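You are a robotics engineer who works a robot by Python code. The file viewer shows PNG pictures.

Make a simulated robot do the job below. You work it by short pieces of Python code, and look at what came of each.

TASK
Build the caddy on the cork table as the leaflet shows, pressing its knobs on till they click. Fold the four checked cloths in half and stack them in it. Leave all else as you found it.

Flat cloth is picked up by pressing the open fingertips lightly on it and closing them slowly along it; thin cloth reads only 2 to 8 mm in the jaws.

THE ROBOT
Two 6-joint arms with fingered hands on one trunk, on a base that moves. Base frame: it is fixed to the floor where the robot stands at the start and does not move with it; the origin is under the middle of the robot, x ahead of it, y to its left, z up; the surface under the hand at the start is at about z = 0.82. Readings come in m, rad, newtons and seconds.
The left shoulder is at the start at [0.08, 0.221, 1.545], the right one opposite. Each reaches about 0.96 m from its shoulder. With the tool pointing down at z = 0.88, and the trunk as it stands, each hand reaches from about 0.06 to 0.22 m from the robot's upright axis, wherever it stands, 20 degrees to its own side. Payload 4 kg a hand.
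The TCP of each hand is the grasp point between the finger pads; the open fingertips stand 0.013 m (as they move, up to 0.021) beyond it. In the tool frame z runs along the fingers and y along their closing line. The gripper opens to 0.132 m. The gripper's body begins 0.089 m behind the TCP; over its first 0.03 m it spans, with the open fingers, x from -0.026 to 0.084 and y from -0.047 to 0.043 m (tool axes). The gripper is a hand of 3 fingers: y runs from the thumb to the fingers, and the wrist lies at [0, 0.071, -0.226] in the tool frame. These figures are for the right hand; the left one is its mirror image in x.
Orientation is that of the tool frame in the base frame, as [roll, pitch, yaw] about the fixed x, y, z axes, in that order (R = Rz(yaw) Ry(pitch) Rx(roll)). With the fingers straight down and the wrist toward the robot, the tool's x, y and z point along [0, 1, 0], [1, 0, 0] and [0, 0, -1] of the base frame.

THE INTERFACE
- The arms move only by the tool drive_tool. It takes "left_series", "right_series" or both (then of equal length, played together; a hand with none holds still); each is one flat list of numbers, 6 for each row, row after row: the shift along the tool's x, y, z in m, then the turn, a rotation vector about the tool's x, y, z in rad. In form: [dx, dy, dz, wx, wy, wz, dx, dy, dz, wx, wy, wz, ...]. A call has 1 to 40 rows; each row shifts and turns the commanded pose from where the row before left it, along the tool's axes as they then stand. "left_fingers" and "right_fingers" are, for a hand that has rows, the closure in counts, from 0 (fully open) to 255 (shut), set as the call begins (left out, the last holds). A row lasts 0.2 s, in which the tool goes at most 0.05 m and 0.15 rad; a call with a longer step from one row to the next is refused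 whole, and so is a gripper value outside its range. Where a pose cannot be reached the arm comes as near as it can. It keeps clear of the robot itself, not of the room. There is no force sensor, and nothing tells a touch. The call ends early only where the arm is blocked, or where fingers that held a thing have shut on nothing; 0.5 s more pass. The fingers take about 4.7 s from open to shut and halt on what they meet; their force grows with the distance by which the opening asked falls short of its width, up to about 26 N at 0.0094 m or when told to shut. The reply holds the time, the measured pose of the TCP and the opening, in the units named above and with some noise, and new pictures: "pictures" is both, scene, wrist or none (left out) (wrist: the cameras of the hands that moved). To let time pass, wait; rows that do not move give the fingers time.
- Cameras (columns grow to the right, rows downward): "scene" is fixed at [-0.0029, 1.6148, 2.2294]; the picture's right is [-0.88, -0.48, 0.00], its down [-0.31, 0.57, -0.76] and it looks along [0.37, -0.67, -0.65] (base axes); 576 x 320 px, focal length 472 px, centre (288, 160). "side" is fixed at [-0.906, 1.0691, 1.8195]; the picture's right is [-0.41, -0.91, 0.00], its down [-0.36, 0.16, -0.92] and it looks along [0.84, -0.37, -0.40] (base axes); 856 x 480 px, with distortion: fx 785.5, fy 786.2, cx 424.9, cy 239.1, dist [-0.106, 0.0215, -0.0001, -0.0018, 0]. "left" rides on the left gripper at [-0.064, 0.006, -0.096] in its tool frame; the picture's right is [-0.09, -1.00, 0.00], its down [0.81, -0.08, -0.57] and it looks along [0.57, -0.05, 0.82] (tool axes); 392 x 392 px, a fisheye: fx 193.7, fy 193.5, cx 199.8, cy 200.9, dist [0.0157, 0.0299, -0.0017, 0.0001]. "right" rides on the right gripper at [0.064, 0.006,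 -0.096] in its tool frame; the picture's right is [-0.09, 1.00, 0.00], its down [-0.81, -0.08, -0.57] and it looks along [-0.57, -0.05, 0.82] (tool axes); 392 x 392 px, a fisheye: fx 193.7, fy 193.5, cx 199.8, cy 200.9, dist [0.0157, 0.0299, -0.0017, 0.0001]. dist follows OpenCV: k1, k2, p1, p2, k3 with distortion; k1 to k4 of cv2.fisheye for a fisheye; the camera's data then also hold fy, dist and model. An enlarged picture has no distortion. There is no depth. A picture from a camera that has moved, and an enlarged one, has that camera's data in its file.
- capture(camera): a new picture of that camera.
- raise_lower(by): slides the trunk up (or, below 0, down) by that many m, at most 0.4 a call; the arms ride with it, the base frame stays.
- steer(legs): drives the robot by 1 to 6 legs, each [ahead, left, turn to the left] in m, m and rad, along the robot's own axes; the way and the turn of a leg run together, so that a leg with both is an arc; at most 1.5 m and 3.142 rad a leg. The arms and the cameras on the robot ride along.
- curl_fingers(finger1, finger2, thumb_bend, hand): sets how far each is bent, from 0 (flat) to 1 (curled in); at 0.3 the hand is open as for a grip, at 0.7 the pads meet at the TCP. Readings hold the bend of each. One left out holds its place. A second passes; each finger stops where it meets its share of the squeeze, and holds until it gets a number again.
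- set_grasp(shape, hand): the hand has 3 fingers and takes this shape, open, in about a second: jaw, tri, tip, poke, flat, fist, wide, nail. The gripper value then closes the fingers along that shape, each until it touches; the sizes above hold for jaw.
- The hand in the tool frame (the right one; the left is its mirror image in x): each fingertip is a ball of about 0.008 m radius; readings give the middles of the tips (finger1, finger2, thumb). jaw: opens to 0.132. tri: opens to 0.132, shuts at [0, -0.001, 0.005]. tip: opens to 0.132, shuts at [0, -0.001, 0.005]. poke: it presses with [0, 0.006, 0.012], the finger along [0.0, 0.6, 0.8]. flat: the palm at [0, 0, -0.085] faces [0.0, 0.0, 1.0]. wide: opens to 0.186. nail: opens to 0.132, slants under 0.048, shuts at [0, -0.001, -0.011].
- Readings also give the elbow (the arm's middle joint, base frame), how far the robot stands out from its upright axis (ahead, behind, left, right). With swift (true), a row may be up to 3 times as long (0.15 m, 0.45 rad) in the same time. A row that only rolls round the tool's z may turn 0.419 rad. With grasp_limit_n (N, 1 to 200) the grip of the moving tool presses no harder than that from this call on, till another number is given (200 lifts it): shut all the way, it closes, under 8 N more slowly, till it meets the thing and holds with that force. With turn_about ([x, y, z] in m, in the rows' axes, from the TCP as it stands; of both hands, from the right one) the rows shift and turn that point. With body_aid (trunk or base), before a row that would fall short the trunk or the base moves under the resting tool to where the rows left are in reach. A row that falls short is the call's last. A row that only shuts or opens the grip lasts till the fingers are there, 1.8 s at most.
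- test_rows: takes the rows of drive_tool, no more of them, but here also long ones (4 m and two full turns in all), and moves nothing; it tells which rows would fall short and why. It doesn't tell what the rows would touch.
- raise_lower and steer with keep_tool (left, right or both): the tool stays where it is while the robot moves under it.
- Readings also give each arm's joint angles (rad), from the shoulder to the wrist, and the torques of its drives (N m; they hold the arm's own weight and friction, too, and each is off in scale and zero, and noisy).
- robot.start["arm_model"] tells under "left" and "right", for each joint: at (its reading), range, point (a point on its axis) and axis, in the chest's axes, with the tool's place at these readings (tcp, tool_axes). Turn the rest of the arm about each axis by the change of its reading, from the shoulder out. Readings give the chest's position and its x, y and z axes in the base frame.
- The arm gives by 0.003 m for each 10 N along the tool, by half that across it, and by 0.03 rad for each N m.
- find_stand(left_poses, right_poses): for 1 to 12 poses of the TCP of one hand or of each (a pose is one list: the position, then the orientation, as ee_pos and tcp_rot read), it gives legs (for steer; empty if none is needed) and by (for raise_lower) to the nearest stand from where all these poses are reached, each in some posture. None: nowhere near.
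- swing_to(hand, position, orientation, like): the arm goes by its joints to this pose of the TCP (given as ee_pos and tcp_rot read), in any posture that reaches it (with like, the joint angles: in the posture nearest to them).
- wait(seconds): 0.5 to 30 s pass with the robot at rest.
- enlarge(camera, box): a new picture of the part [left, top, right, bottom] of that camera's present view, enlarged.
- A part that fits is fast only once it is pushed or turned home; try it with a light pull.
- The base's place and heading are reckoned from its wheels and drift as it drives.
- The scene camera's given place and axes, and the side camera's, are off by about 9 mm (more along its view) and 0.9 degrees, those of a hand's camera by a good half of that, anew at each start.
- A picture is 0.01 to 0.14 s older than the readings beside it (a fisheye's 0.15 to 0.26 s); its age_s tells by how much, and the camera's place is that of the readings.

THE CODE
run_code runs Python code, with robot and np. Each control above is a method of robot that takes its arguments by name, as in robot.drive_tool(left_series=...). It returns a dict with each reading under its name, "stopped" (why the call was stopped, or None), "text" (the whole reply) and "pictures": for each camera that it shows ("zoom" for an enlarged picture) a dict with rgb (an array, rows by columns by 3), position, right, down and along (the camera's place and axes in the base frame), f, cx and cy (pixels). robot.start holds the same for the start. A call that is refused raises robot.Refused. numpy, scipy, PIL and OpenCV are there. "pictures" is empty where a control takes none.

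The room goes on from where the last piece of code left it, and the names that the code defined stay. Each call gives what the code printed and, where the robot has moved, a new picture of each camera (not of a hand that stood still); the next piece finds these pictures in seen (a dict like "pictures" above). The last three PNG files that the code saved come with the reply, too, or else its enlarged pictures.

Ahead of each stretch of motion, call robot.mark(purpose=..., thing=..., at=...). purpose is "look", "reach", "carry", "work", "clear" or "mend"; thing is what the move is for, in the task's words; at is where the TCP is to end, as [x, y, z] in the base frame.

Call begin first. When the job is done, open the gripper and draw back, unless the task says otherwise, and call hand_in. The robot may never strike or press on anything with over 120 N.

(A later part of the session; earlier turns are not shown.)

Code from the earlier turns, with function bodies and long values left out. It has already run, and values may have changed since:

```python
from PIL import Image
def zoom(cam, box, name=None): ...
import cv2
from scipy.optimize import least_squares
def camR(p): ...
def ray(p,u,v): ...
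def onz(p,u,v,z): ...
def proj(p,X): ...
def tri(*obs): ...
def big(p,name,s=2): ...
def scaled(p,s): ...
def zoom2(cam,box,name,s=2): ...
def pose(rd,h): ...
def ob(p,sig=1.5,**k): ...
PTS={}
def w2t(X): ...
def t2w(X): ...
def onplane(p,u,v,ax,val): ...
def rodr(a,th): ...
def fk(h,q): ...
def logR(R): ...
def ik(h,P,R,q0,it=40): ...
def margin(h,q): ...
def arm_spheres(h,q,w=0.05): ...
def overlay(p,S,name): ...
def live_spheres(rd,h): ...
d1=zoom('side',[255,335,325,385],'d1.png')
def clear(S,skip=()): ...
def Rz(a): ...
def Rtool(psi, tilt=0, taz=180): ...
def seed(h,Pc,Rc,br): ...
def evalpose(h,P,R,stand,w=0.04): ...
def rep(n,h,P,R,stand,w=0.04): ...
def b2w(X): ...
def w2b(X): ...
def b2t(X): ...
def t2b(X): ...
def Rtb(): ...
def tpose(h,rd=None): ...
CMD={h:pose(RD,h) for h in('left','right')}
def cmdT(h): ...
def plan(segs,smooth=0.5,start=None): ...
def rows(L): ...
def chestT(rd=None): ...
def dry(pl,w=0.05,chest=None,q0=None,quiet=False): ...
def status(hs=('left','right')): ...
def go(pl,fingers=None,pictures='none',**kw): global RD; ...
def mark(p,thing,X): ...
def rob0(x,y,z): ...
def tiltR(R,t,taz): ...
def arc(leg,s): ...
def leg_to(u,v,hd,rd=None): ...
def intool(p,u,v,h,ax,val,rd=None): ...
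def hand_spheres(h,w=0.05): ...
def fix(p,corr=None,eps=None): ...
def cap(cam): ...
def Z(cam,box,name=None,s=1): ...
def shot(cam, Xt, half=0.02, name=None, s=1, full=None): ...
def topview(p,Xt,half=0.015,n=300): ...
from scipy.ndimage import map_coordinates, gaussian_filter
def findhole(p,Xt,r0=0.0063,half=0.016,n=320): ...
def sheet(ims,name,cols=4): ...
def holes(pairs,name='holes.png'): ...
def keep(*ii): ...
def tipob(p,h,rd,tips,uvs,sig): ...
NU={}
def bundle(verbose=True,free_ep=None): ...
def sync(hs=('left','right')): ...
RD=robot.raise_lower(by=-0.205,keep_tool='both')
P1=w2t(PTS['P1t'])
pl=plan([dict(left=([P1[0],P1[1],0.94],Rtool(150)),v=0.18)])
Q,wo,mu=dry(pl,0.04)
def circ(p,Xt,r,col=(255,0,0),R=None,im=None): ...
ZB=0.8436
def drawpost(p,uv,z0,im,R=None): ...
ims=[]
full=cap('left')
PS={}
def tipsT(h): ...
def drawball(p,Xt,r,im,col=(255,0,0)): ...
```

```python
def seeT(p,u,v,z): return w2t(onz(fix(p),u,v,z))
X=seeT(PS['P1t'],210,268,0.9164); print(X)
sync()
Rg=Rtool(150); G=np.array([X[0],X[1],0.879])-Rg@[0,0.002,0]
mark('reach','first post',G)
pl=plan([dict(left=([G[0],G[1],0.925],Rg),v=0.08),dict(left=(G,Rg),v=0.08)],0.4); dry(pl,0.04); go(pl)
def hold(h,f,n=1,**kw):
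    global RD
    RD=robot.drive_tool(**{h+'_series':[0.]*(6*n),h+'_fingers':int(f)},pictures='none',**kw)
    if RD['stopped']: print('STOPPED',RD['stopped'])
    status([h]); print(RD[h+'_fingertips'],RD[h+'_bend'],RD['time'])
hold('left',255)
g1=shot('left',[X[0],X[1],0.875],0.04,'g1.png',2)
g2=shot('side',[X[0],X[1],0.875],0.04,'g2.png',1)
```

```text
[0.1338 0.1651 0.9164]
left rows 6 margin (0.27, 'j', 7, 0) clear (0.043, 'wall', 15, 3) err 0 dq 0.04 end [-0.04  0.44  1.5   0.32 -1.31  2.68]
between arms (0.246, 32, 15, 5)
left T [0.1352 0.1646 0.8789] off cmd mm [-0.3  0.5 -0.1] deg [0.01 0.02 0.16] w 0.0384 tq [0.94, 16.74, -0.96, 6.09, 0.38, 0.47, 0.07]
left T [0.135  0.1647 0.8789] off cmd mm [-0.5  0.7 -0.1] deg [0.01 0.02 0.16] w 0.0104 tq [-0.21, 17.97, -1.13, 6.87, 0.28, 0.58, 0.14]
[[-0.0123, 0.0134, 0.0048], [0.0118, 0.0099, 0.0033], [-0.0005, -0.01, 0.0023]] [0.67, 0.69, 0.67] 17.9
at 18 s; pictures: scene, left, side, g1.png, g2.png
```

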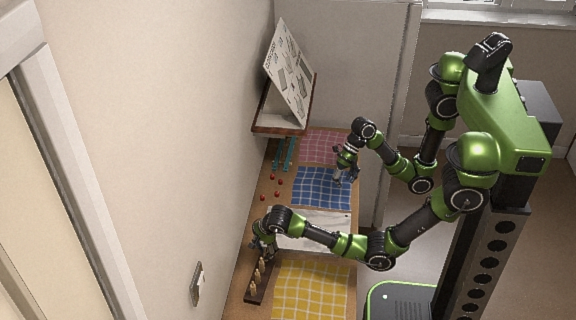

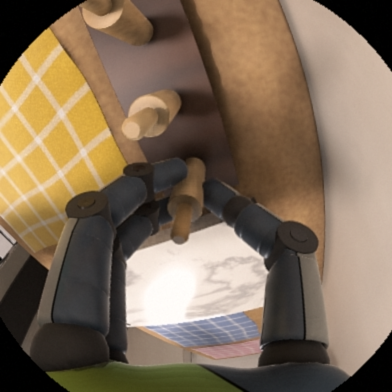

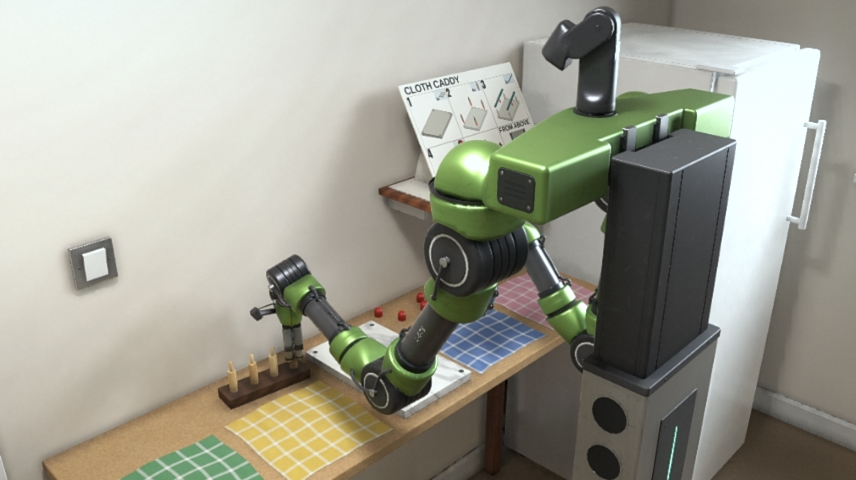

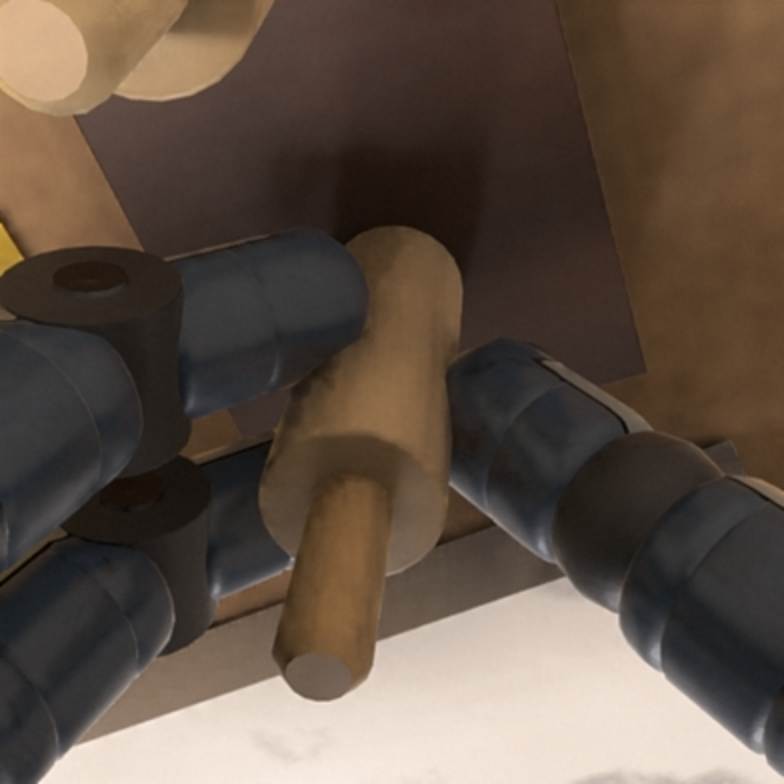

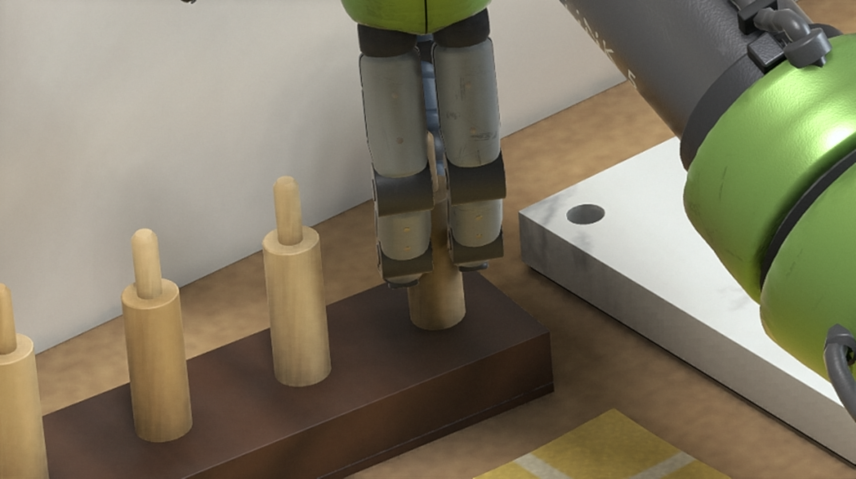

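```python
Pn,Rn=cmdT('left'); H=w2t(PTS['H1']); Rp=Rtool(120)
G2=np.array([H[0]+0.001,H[1],0.879+0.028])-Rp@[0,0.005,0]
mark('carry','first post',G2)
pl=plan([dict(left=(Pn+[0,0,0.03],None),v=0.06),dict(left=(Pn+[0,-0.02,0.042],None),v=0.12),dict(left=(G2+[0,0.02,0.012],Rp),v=0.2),dict(left=(G2,Rp),v=0.08)],0.5)
Q,wo,mu=dry(pl,0.01)
if wo['left'][1][0]>0.01 and wo['left'][0][0]>0.05 and mu[0]>0.03:
    go(pl); print(RD['left_fingertips'])
    g1=shot('left',[H[0],H[1],0.895],0.045,'g1.png',2)
    g2=shot('side',[H[0],H[1],0.88],0.045,'g2.png',1)
    g3=shot('scene',[H[0],H[1],0.88],0.045,'g3.png',2)
```

```text
left rows 13 margin (0.28, 'j', 7, 5) clear (0.01, 'wall', 22, 11) err 0 dq 0.1 end [-0.42  0.75  1.06  0.41 -1.24  2.49]
between arms (0.101, 33, 15, 13)
at 18 s; pictures: none, as the robot has not moved
```

```python
Rp=Rtool(137)
G2=np.array([H[0]+0.001,H[1],0.879+0.028])-Rp@[0,0.005,0]
def safe(pl,w=0.03,c=0.012,m=0.04,a=0.02):
    Q,wo,mu=dry(pl,w); ok=all(wo[h][1][0]>=c and wo[h][0][0]>=m and wo[h][2]<1e-3 for h in pl) and mu[0]>=a
    if not ok: print('NOT RUN')
    return ok
mark('carry','first post',G2)
pl=plan([dict(left=(Pn+[0,0,0.03],None),v=0.06),dict(left=(Pn+[0,-0.02,0.042],None),v=0.12),dict(left=(G2+[0,0.02,0.012],Rp),v=0.2),dict(left=(G2,Rp),v=0.08)],0.5)
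if safe(pl,0.01):
    go(pl); print(RD['left_fingertips'])
    g1=shot('left',[H[0],H[1],0.895],0.045,'g1.png',2)
    g2=shot('side',[H[0],H[1],0.88],0.045,'g2.png',1)
    g3=shot('scene',[H[0],H[1],0.88],0.045,'g3.png',2)
```

```text
left rows 13 margin (0.18, 'j', 7, 12) clear (0.022, 'wall', 22, 12) err 0 dq 0.09 end [-0.45  0.72  1.11  0.21 -1.16  2.82]
between arms (0.089, 32, 15, 13)
left T [ 0.1541 -0.0932  0.9074] off cmd mm [-0.4  0.5  0.4] deg [-0.34 -0.12  0.16] w 0.0104 tq [1.02, 21.42, -0.4, 7.21, 0.28, 0.38, 0.13]
[[-0.0123, 0.0134, 0.0048], [0.0123, 0.0098, 0.0038], [-0.0003, -0.0113, 0.0022]]
at 22 s; pictures: scene, left, side, g1.png, g2.png, g3.png
```

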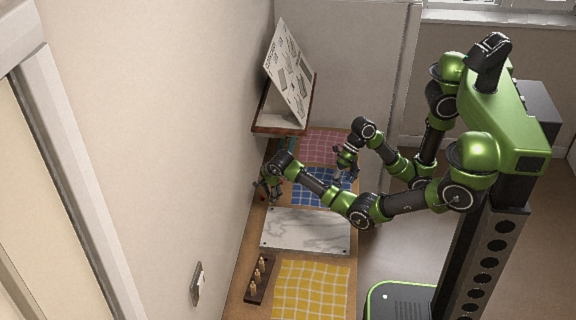

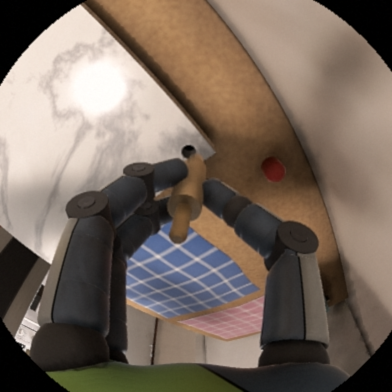

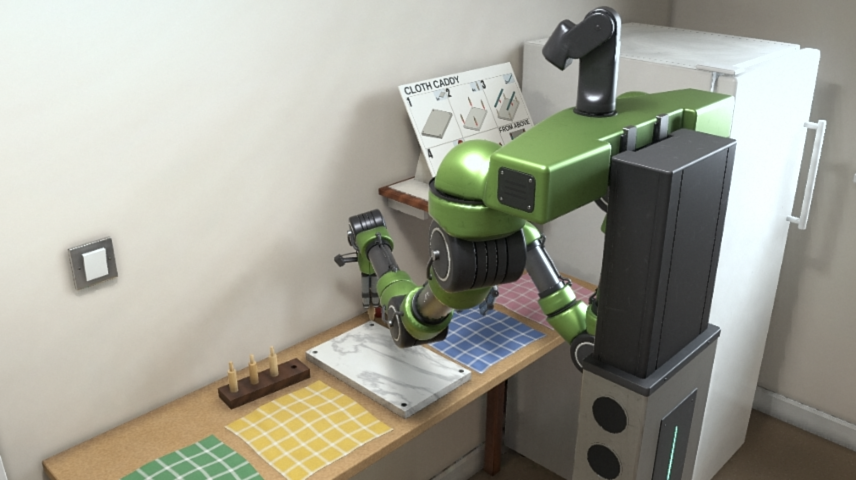

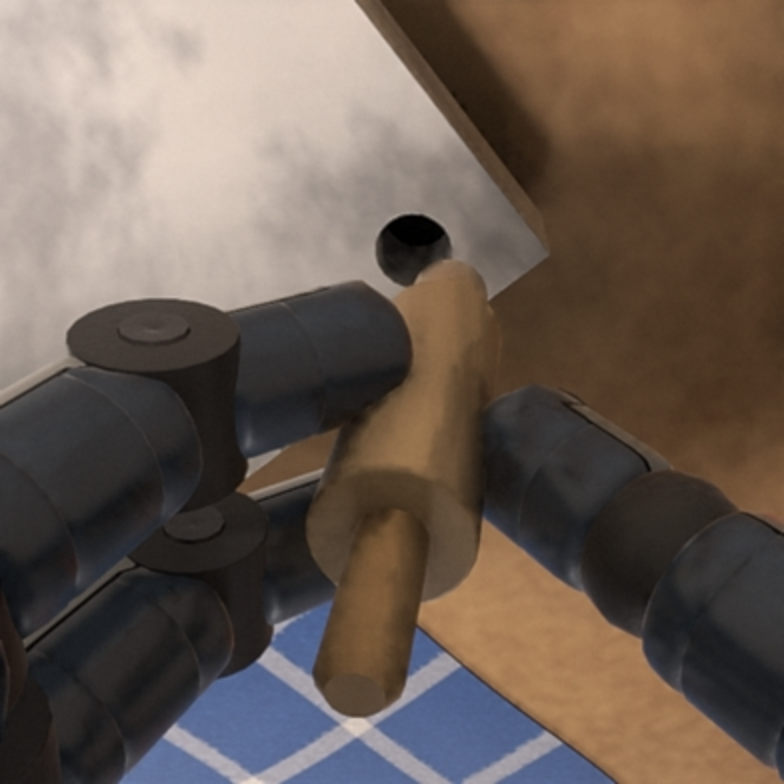

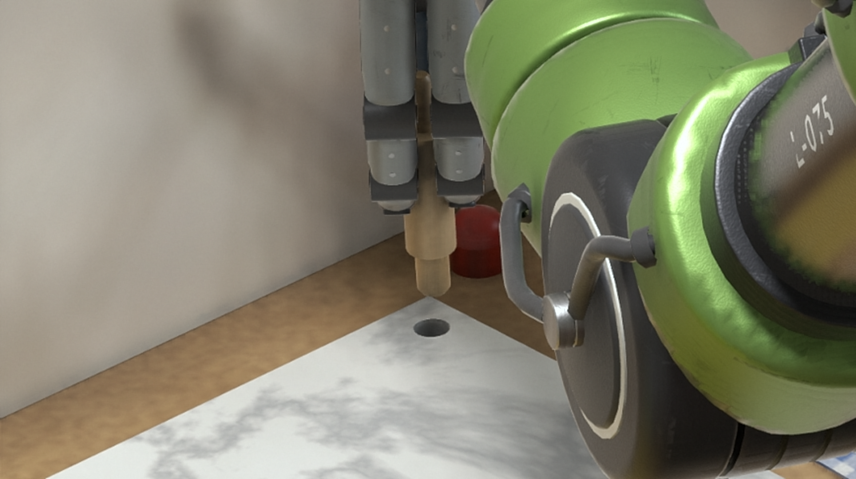

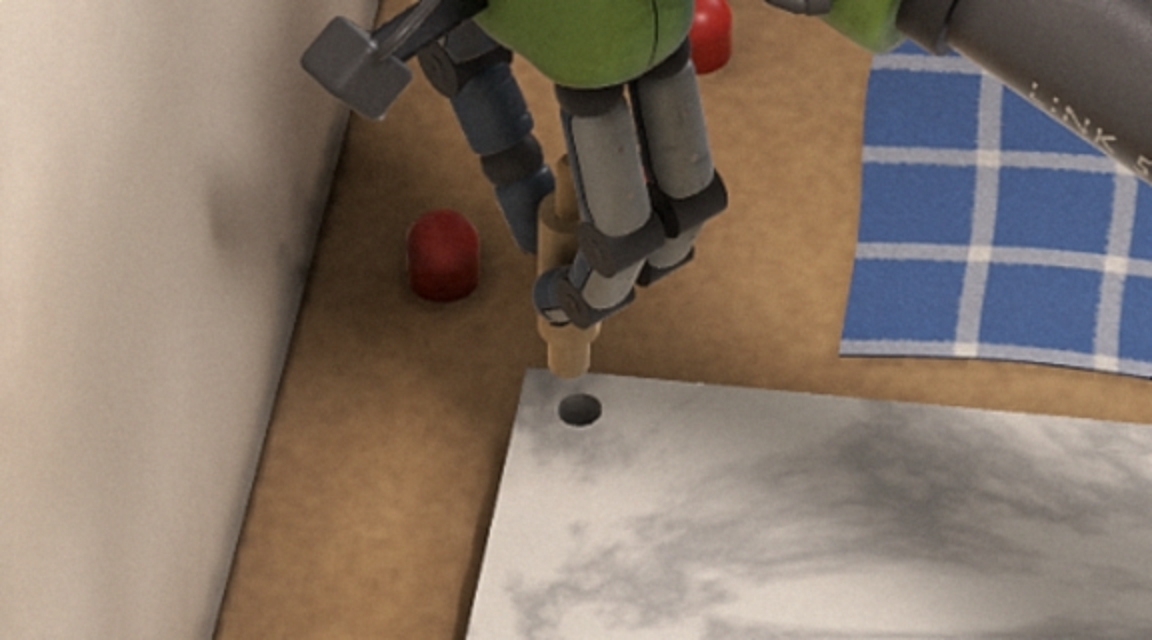

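```python
from scipy.spatial import ConvexHull
POST={'ten':[(-0.016,0.0045),(-0.014,0.006),(0,0.006)],'body':[(0,0.009),(0.05,0.009)],'pin':[(0.05,0.004),(0.070,0.004),(0.072,0.0025)],'sh':[(0.05,0.009)],'top':[(0.072,0.0025)]}
TT=np.linspace(0,2*np.pi,48,endpoint=False)
def axR(a,b): return cv2.Rodrigues(np.array([a,b,0.]))[0]
def outline(q,x,prof):
    R=axR(x[3],x[4]); Pp=np.concatenate([np.c_[r*np.cos(TT),r*np.sin(TT),s+0*TT] for s,r in prof])@R.T+x[:3]
    uv=proj(q,t2w(Pp)); return uv,ConvexHull(uv)
def sdist(q,x,prof,pts):
    uv,h=outline(q,x,prof); return (np.array(pts,float)@h.equations[:,:2].T+h.equations[:,2]).max(1)
def fitrev(model,obs,x0,prior=(0.01,0.01,0.01,0.2,0.2)):
    Qs=[fix(o[0]) for o in obs]
    def res(x):
        r=[(x-x0)/np.array(prior)]
        for q,(p,d) in zip(Qs,obs):
            mm=np.linalg.norm(t2w(x[:3])-q['position'])/q['f']
            for k,pts in d.items(): r.append(sdist(q,x,model[k],pts)*mm/0.0003)
        return np.concatenate(r)
    s=least_squares(res,x0,x_scale=[.001,.001,.001,.02,.02],loss='soft_l1'); print('rms mm',round(float(np.sqrt(np.mean(s.fun[5:]**2)))*0.3,2))
    return s.x
def drawrev(p,model,x,im=None,col=(255,0,0)):
    im=p['rgb'].copy() if im is None else im
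    for k,prof in model.items():
        uv,h=outline(fix(p),x,prof); cv2.polylines(im,[np.round(uv[h.vertices]*16).astype(np.int32)],True,col,1,cv2.LINE_AA,4)
    return im
def crop(p,im,Xt,half,size=420):
    q=fix(p); X=t2w(Xt); u,v=proj(q,X)[0]; r=q['f']*half/((X-q['position'])@q['along']); s=size/(2*r)
    return cv2.warpAffine(im,np.array([[s,0,size/2-s*u],[0,s,size/2-s*v]]),(size,size),flags=cv2.INTER_CUBIC)
o1=(g1,dict(body=[(500,340),(488,440),(345,425),(322,480),(400,297)],ten=[(455,260),(425,270),(485,280)],sh=[(307,535),(450,591),(478,535),(400,471)],pin=[(313,670),(402,685),(335,590),(420,590),(355,716)],top=[(325,695),(386,695),(355,673)]))
o2=(g2,dict(body=[(405,230),(455,230),(406,248),(456,246)],ten=[(416,275),(450,275),(434,297)]))
o3=(g3,dict(body=[(537,220),(537,250),(540,330),(600,328)],ten=[(548,358),(590,358),(570,377)],pin=[(555,185)]))
x0=np.array([H[0],H[1],0.873,0,0])
for obs in([o1],[o2,o3],[o1,o2,o3]):
    x=fitrev(POST,obs,x0); print(x[:3],np.degrees(x[3:]),'tip',x[:3]-axR(*x[3:])[:,2]*0.016-H)
sheet([crop(g,drawrev(g,POST,x),x[:3]+[0,0,0.02],0.05,520) for g in(g1,g2,g3)],'fit.png',3)
holes([('left','H1'),('side','H1'),('scene','H1'),('scene','H2'),('scene','H3'),('scene','H4')])
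```

```text
rms mm 0.28
[ 0.153  -0.0933  0.8721] [-3.6032 -3.9868] tip [ 0.0043 -0.004   0.0126]
rms mm 0.2
[ 0.1526 -0.0938  0.872 ] [-4.4688 -2.1597] tip [ 0.0034 -0.0048  0.0125]
rms mm 0.43
[ 0.1524 -0.0935  0.8728] [-4.1916 -2.9695] tip [ 0.0034 -0.0043  0.0133]
0 left H1 off mm [0.12 2.02] r 6.39 fit 0.17
1 side H1 off mm [ 0.33 -0.24] r 6.49 fit 0.07
2 scene H1 off mm [-0.08  0.12] r 6.46 fit 0.08
3 scene H2 off mm [-0.08  0.16] r 6.48 fit 0.06
4 scene H3 off mm [0.03 0.18] r 6.47 fit 0.05
5 scene H4 off mm [-8.8   5.18] r 6.5 fit 0.51
at 22 s; pictures: fit.png, holes.png
```

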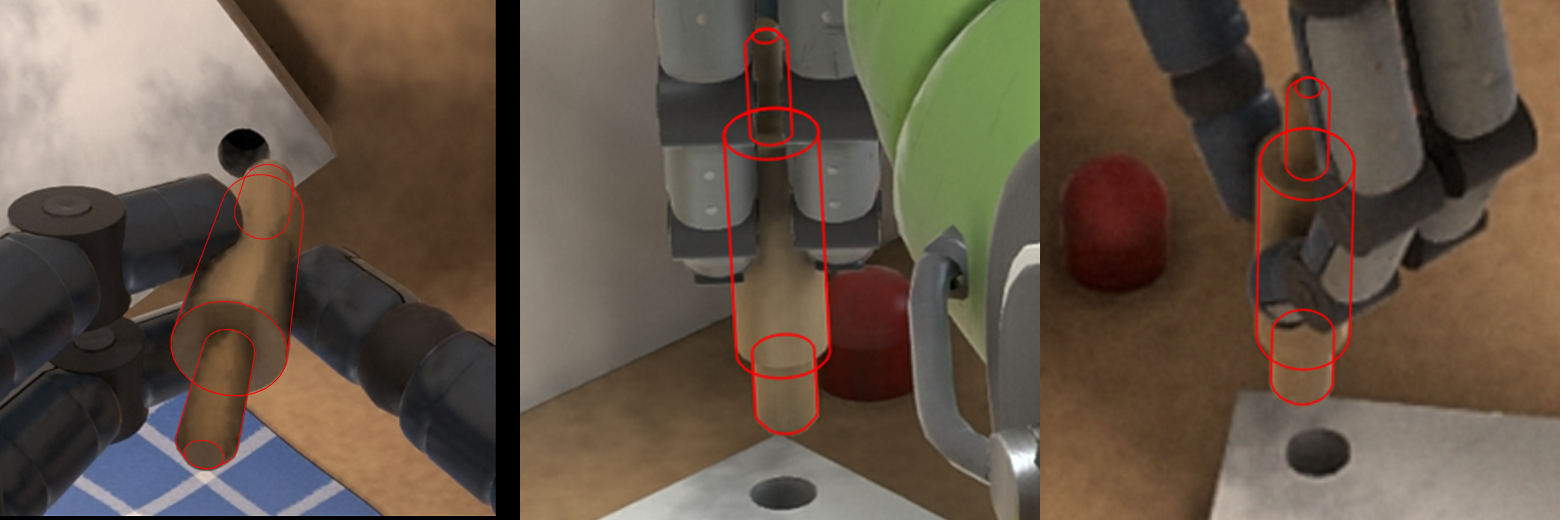

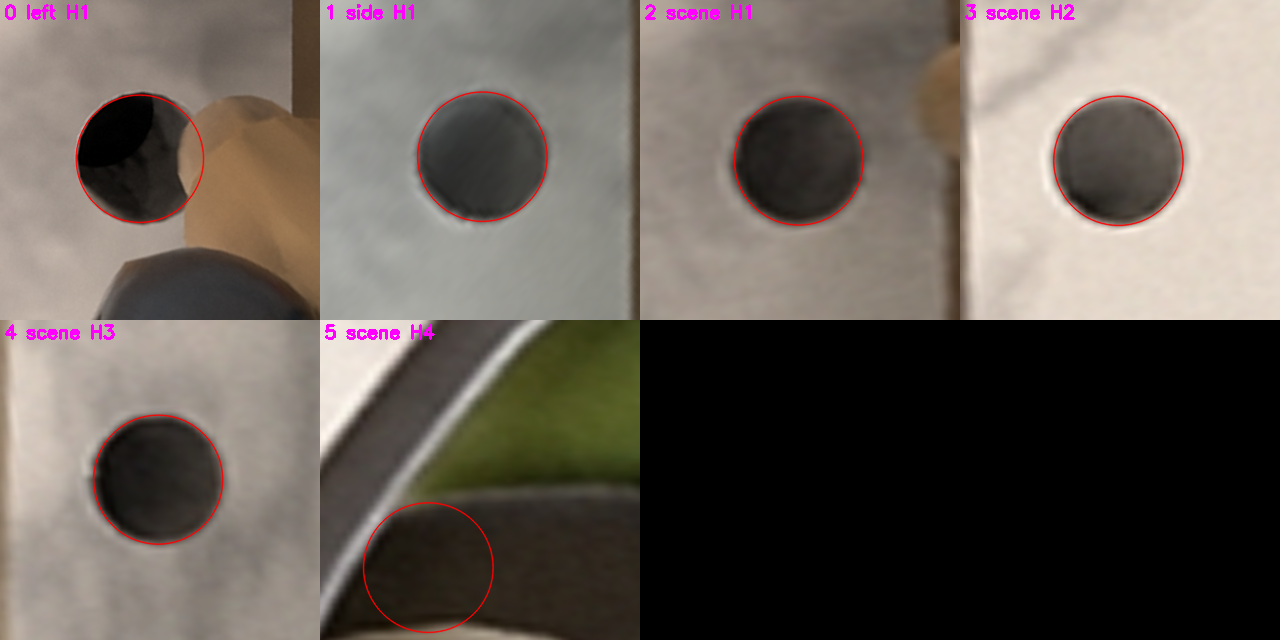

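```python
keep(1,2,3,4)
def align(h,ref,tilt,target):
    # turn the held part about ref so that its tilt (rotvec x,y) is undone, and move ref to target; acts on the commanded pose
    P,R=cmdT(h); D=axR(*tilt).T
    return np.array(target)+D@(P-ref),D@R
tilt=np.radians([-4.1,-3.0]); tip=H+[0.0034,-0.0050,0.0128]
Pa,Ra=align('left',tip,tilt,H+[0,0,0.003])
mark('carry','first post',Pa)
pl=plan([dict(left=(Pa+[0,0,0.004],Ra),v=0.04,w=0.2),dict(left=(Pa,Ra),v=0.02)],0.3)
if safe(pl,0.01):
    go(pl); print(RD['left_fingertips'])
    g1=shot('left',[H[0],H[1],0.885],0.045,'g1.png',2)
    g2=shot('side',[H[0],H[1],0.86],0.03,'g2.png',1)
    g3=shot('scene',[H[0],H[1],0.86],0.03,'g3.png',2)
    x=np.array([H[0],H[1],ZB+0.019,0,0])
    sheet([crop(g,drawrev(g,POST,x),x[:3]+[0,0,dz],hf,520) for g,dz,hf in((g1,0.02,0.045),(g2,0,0.035),(g3,0,0.035))]+[crop(g,g['rgb'],x[:3]+[0,0,dz],hf,520) for g,dz,hf in((g1,0.02,0.045),(g2,0,0.035),(g3,0,0.035))],'fit.png',3)
```

```text
left rows 5 margin (0.17, 'j', 7, 3) clear (0.018, 'wall', 22, 3) err 0 dq 0.04 end [-0.46  0.77  1.    0.17 -1.18  2.83]
between arms (0.085, 33, 19, 3)
left T [ 0.1537 -0.0915  0.8974] off cmd mm [-0.   0.8  0.4] deg [-0.16 -0.2   0.08] w 0.0104 tq [0.34, 22.76, -0.65, 6.78, 0.1, 0.44, 0.05]
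[[-0.0123, 0.0134, 0.0048], [0.0123, 0.0098, 0.0038], [-0.0003, -0.0113, 0.0022]]
at 23 s; pictures: scene, left, side, g2.png, g3.png, fit.png
```

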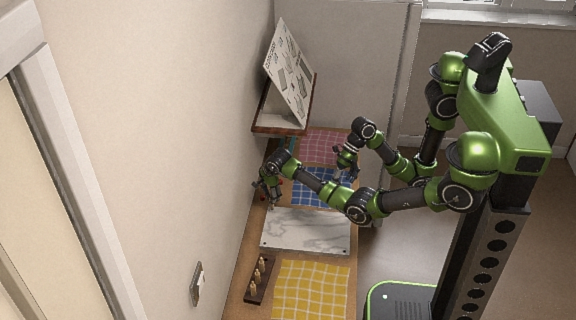

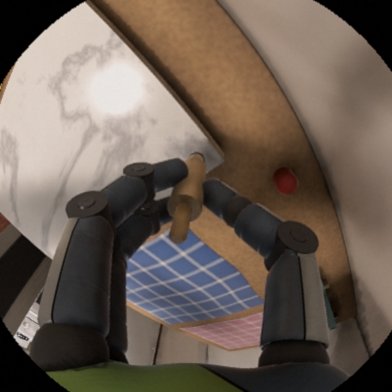

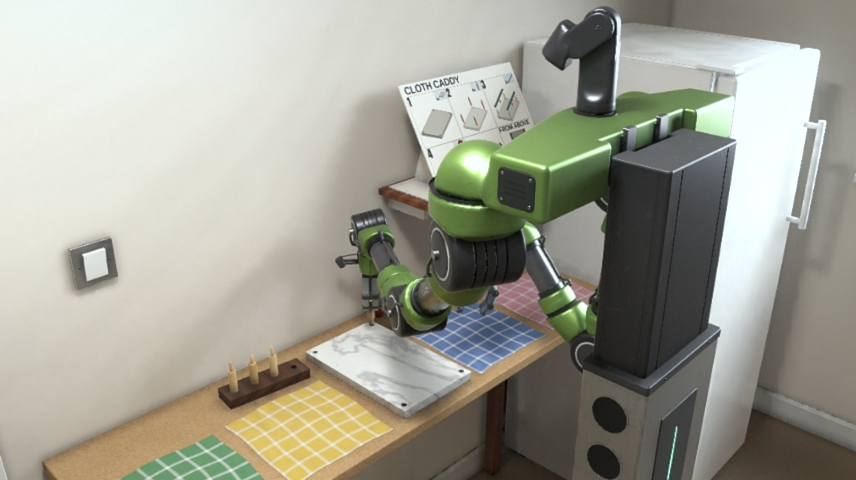

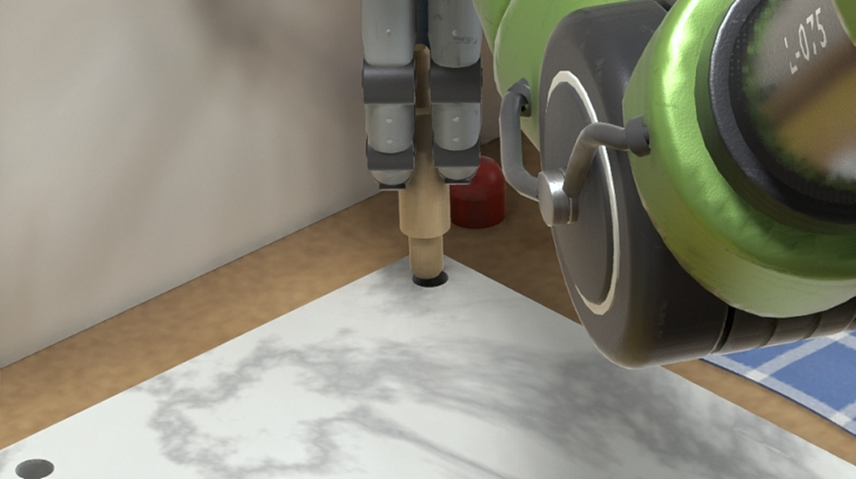

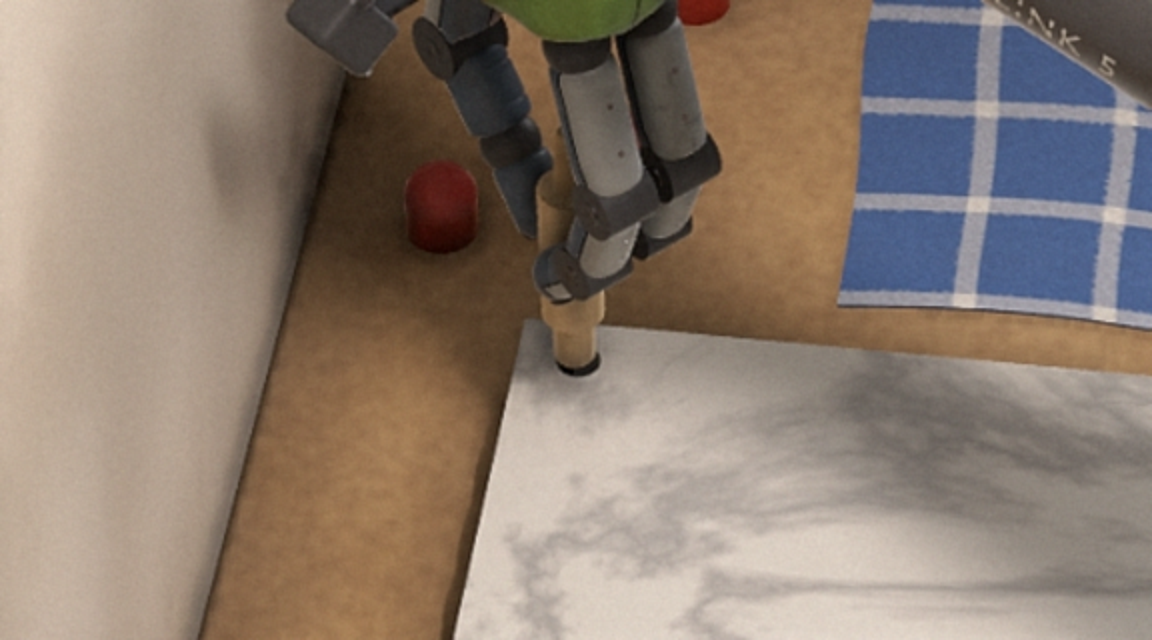

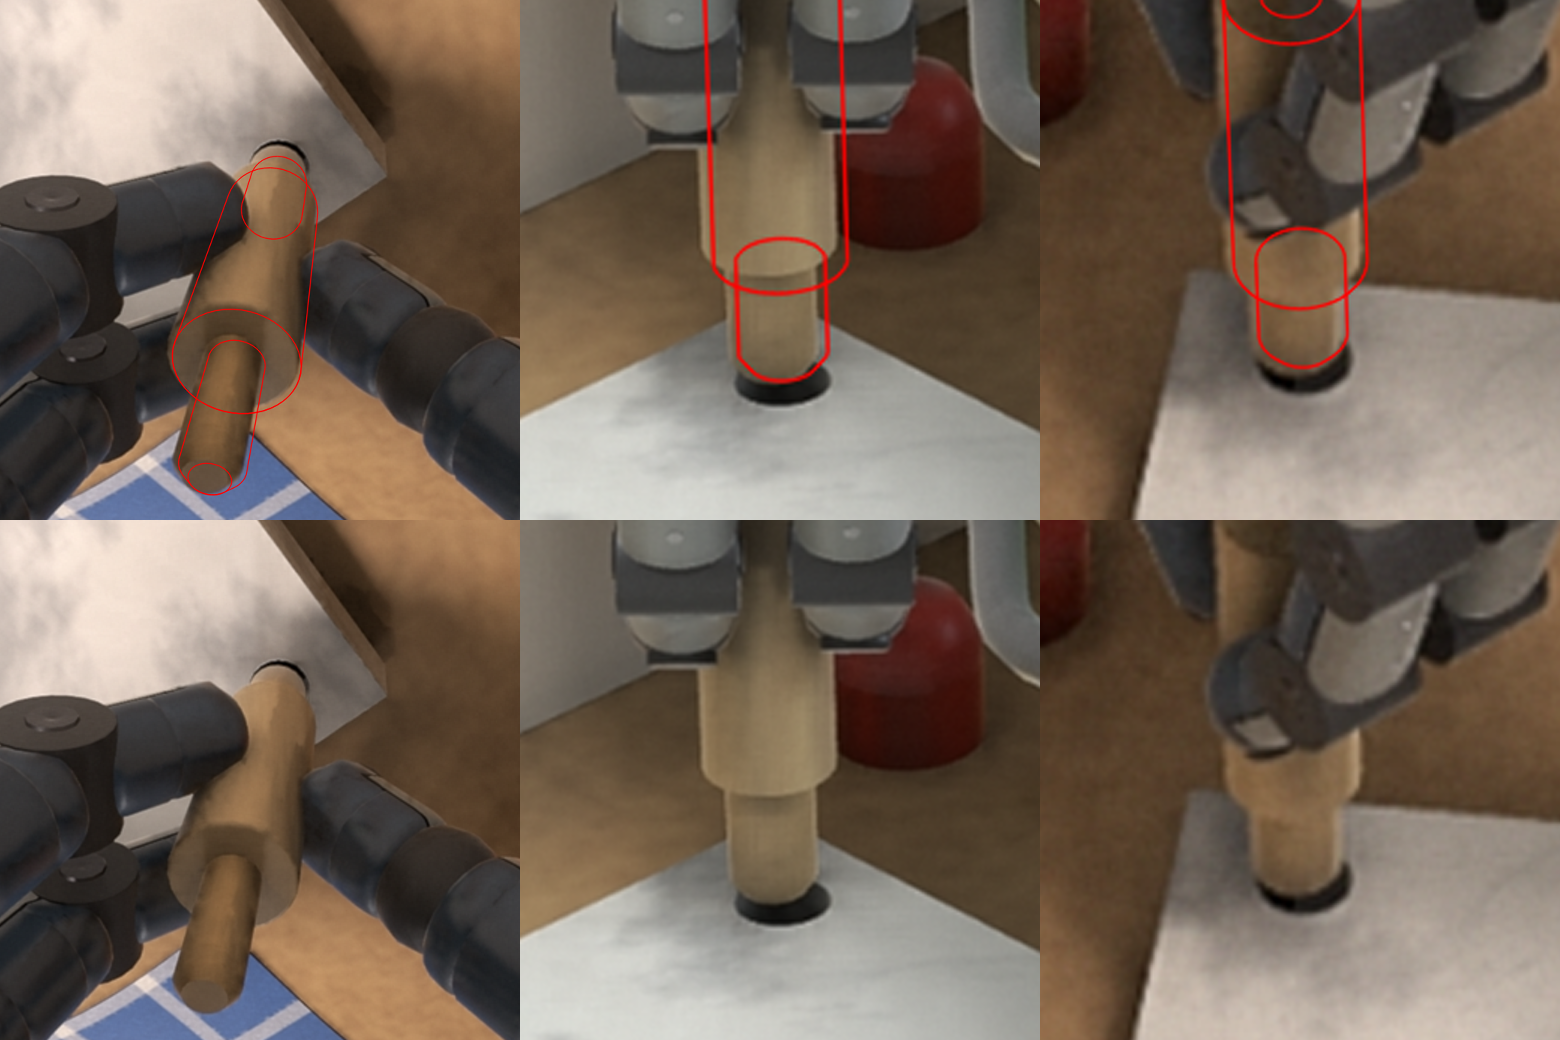

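```python
POST['ten']=[(-0.018,0.0045),(-0.016,0.006),(0,0.006)]
def rel(h,*steps,v=0.03,smooth=0.2,**kw):
    P,R=cmdT(h); segs=[]
    for s in steps: P=P+np.array(s); segs.append({h:(P,None),'v':v})
    return go(plan(segs,smooth),**kw)
def lag(h): return tpose(h)[0]-cmdT(h)[0]
mark('work','first post',cmdT('left')[0]-[0,0,0.026])
rel('left',[-0.0005,-0.0011,-0.001],[0,0,-0.013],v=0.02)
if lag('left')[2]<0.002:
    rel('left',[0,0,-0.012],v=0.02); print(RD['left_fingertips'])
def look(Xt,x=None,model=None,cams=('left','side','scene'),hf=0.04,name='fit.png'):
    G={}; a=[];b=[]
    for c in cams:
        g=shot(c,Xt,hf,s=1 if c=='side' else 2)
        if g is None: continue
        G[c]=g; b.append(crop(g,g['rgb'],Xt,hf,520))
        if x is not None: a.append(crop(g,drawrev(g,model,x),Xt,hf,520))
    sheet(b+a,name,len(b)); return G
G=look([H[0],H[1],0.875],np.array([H[0],H[1],ZB,0,0]),POST,hf=0.045)
```

```text
left T [ 0.1531 -0.0926  0.8833] off cmd mm [-0.2  0.9  0.3] deg [-0.16 -0.2   0.08] w 0.0104 tq [0.01, 21.99, -0.45, 6.32, 0.25, 0.43, 0.03]
left T [ 0.1533 -0.0932  0.8756] off cmd mm [0.1 0.2 4.6] deg [-0.23 -0.45  0.07] w 0.0104 tq [0.07, 17.56, -0.69, 3.66, 0.02, 0.51, 0.01]
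[[-0.0119, 0.0119, 0.0046], [0.0123, 0.0098, 0.0038], [0.0001, -0.0107, 0.0019]]
at 26 s; pictures: scene, left, side, fit.png
```

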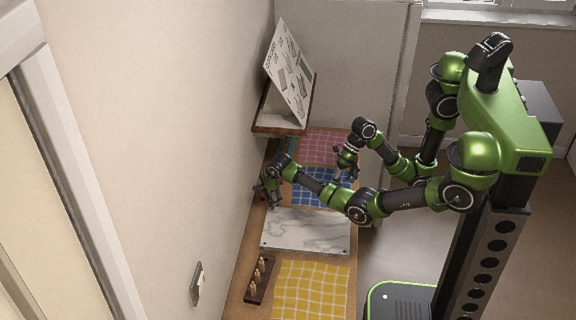

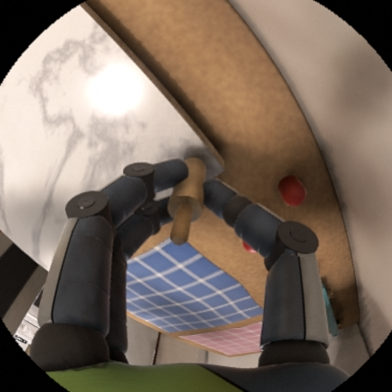

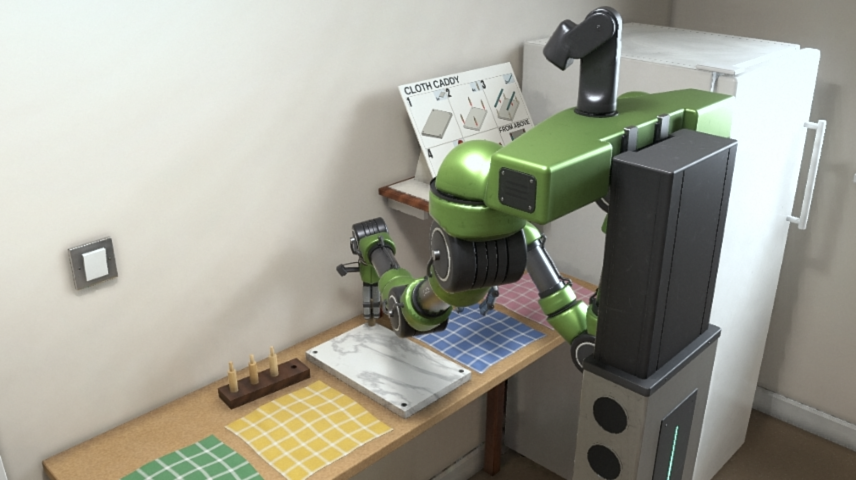

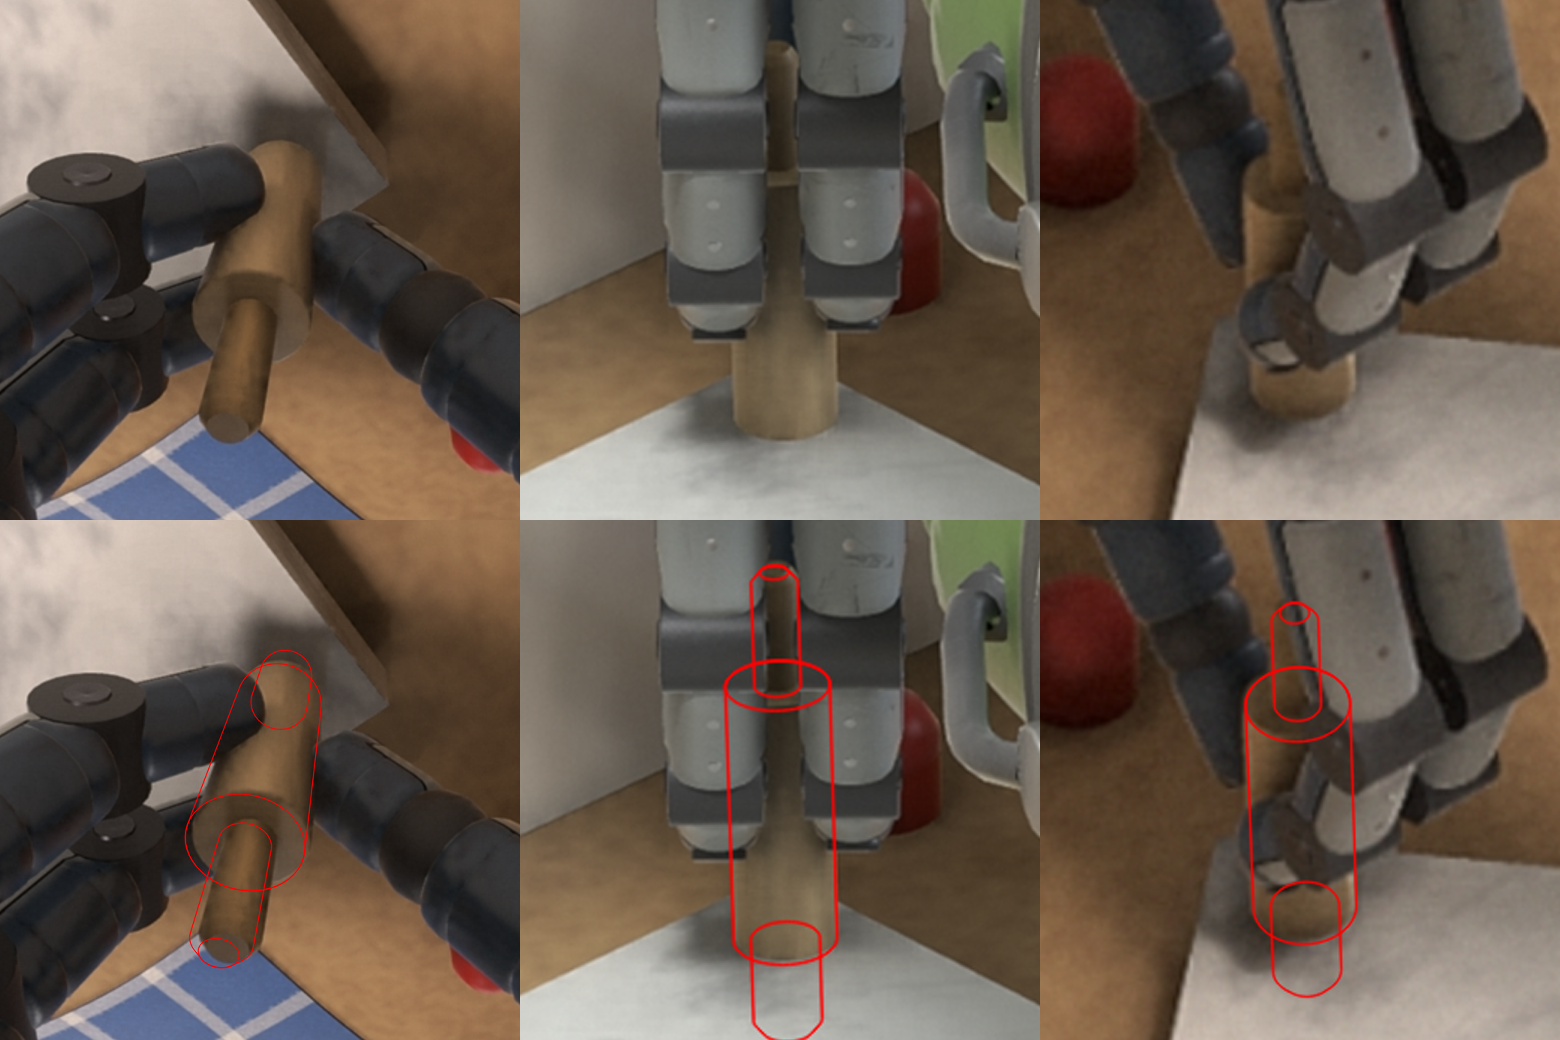

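```python
def foot(Xt,cam='side',hf=0.014):
    g=shot(cam,Xt,hf); return g,crop(g,g['rgb'],Xt,hf,420)
Xf=np.array([H[0],H[1],ZB+0.003])
_,i0=foot(Xf)
rel('left',[0,0,-0.007],v=0.02); print(RD['left_fingertips'])
g,i1=foot(Xf); i2=crop(g,drawrev(g,POST,np.array([H[0],H[1],ZB,0,0])),Xf,0.014,420)
sheet([i0,i1,i2],'fit.png',3)
def lowedge(im,c0=195,c1=225):
    a=im[:,c0:c1].astype(float).mean(1); b=gaussian_filter(a[:,2],2); gdt=np.gradient(b); gdt[:230]=0; return gdt.argmax()/15
print(lowedge(i0),lowedge(i1))
```

```text
left T [ 0.154  -0.0937  0.8746] off cmd mm [ 0.8 -0.2 10.6] deg [-0.31 -0.53  0.07] w 0.0114 tq [1.1, 12.04, -0.15, 0.07, -0.1, 0.69, -0.03]
[[-0.0121, 0.0136, 0.0052], [0.012, 0.0107, 0.004], [-0.0002, -0.0091, 0.0017]]
20.333333333333332 20.333333333333332
at 27 s; pictures: scene, side, fit.png
```

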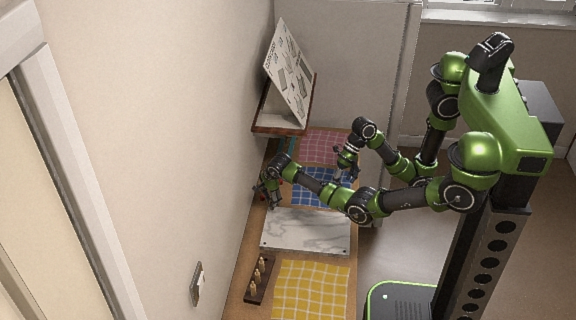

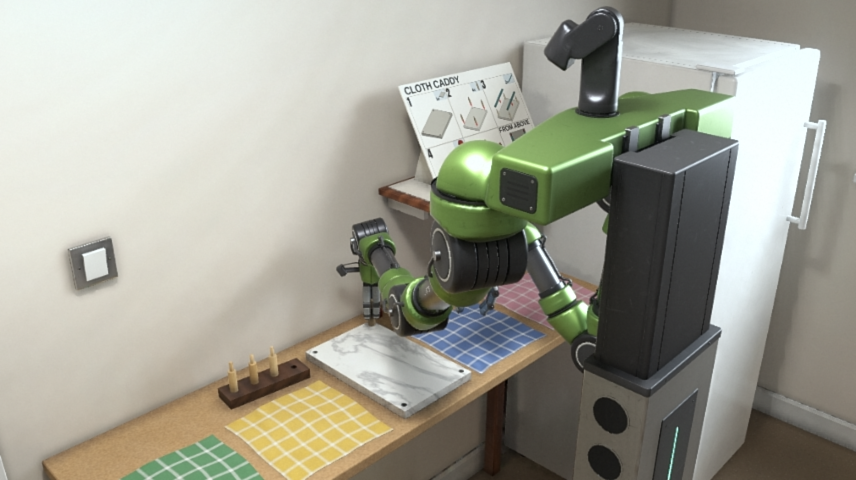

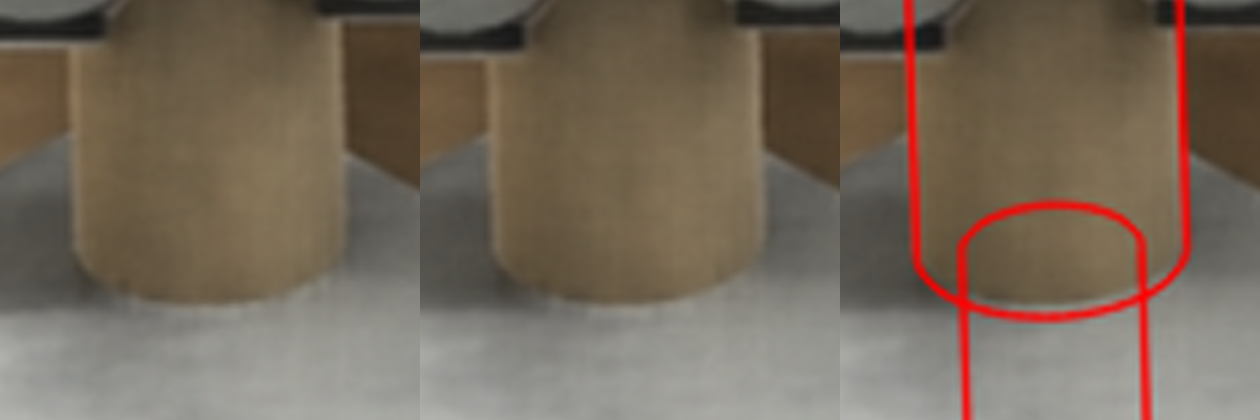

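```python
mark('work','first post (light pull)',cmdT('left')[0]+[0,0,0.014])
rel('left',[0,0,0.0148],v=0.03); print(RD['left_fingertips'])
g,i2=foot(Xf); sheet([i1,i2],'fit.png',3); print(lowedge(i1),lowedge(i2))
```

```text
left T [ 0.1536 -0.093   0.8793] off cmd mm [0.3 0.5 0.5] deg [-0.2  -0.25  0.08] w 0.0108 tq [0.0, 22.94, -0.89, 7.1, 0.15, 0.46, 0.06]
[[-0.0121, 0.0144, 0.0046], [0.012, 0.0107, 0.004], [-0.0002, -0.0091, 0.0017]]
20.333333333333332 19.6
at 28 s; pictures: scene, left, side, fit.png
```

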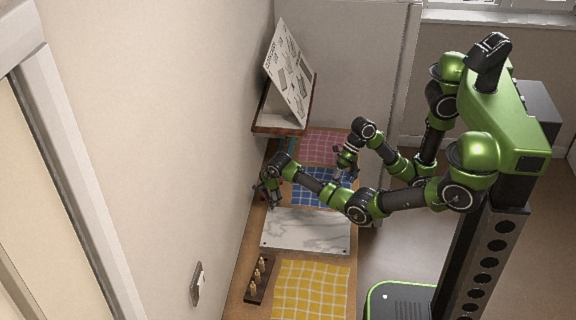

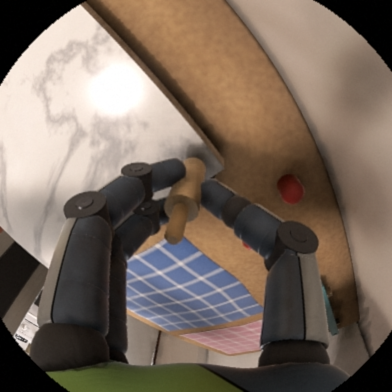

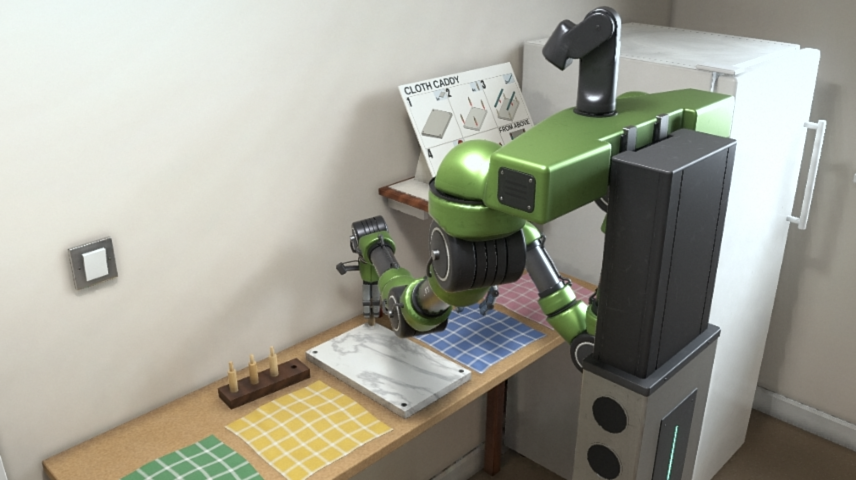

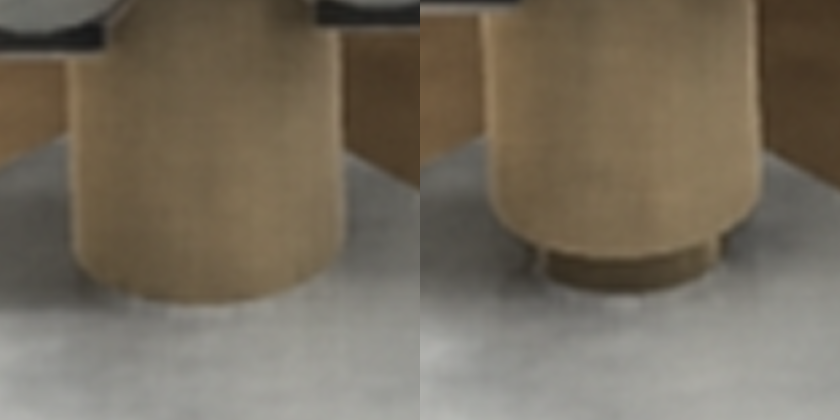

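```python
def force(h,rd,rd0):
    q=np.array(rd[h+'_joint angles']); P,R,pts,axs=fk(h,q); J=np.cross(axs,P-pts)[:,2]
    dt=np.array(rd[h+'_joint torques'])-rd0[h+'_joint torques']; return np.round([-dt[1]/J[1],-dt[3]/J[3]],1)
RF=RD
mark('work','first post',cmdT('left')[0]-[0,0,0.004])
rel('left',[0,0,-0.026],v=0.025); print(RD['left_fingertips'],force('left',RD,RF))
g,i3=foot(Xf); sheet([i1,i3],'fit.png',3); print(lowedge(i1),lowedge(i3))
```

```text
left T [ 0.1554 -0.0959  0.8637] off cmd mm [ 2.1 -2.4 10.9] deg [-0.1  -0.73  0.07] w 0.0116 tq [1.63, 10.17, -0.92, 0.12, -0.36, -0.34, -0.01]
[[-0.012, 0.0177, 0.0044], [0.0117, 0.0019, 0.0009], [0.0003, -0.0062, 0.0002]] [18.7 17.6]
20.333333333333332 20.733333333333334
at 30 s; pictures: scene, left, side, fit.png
```

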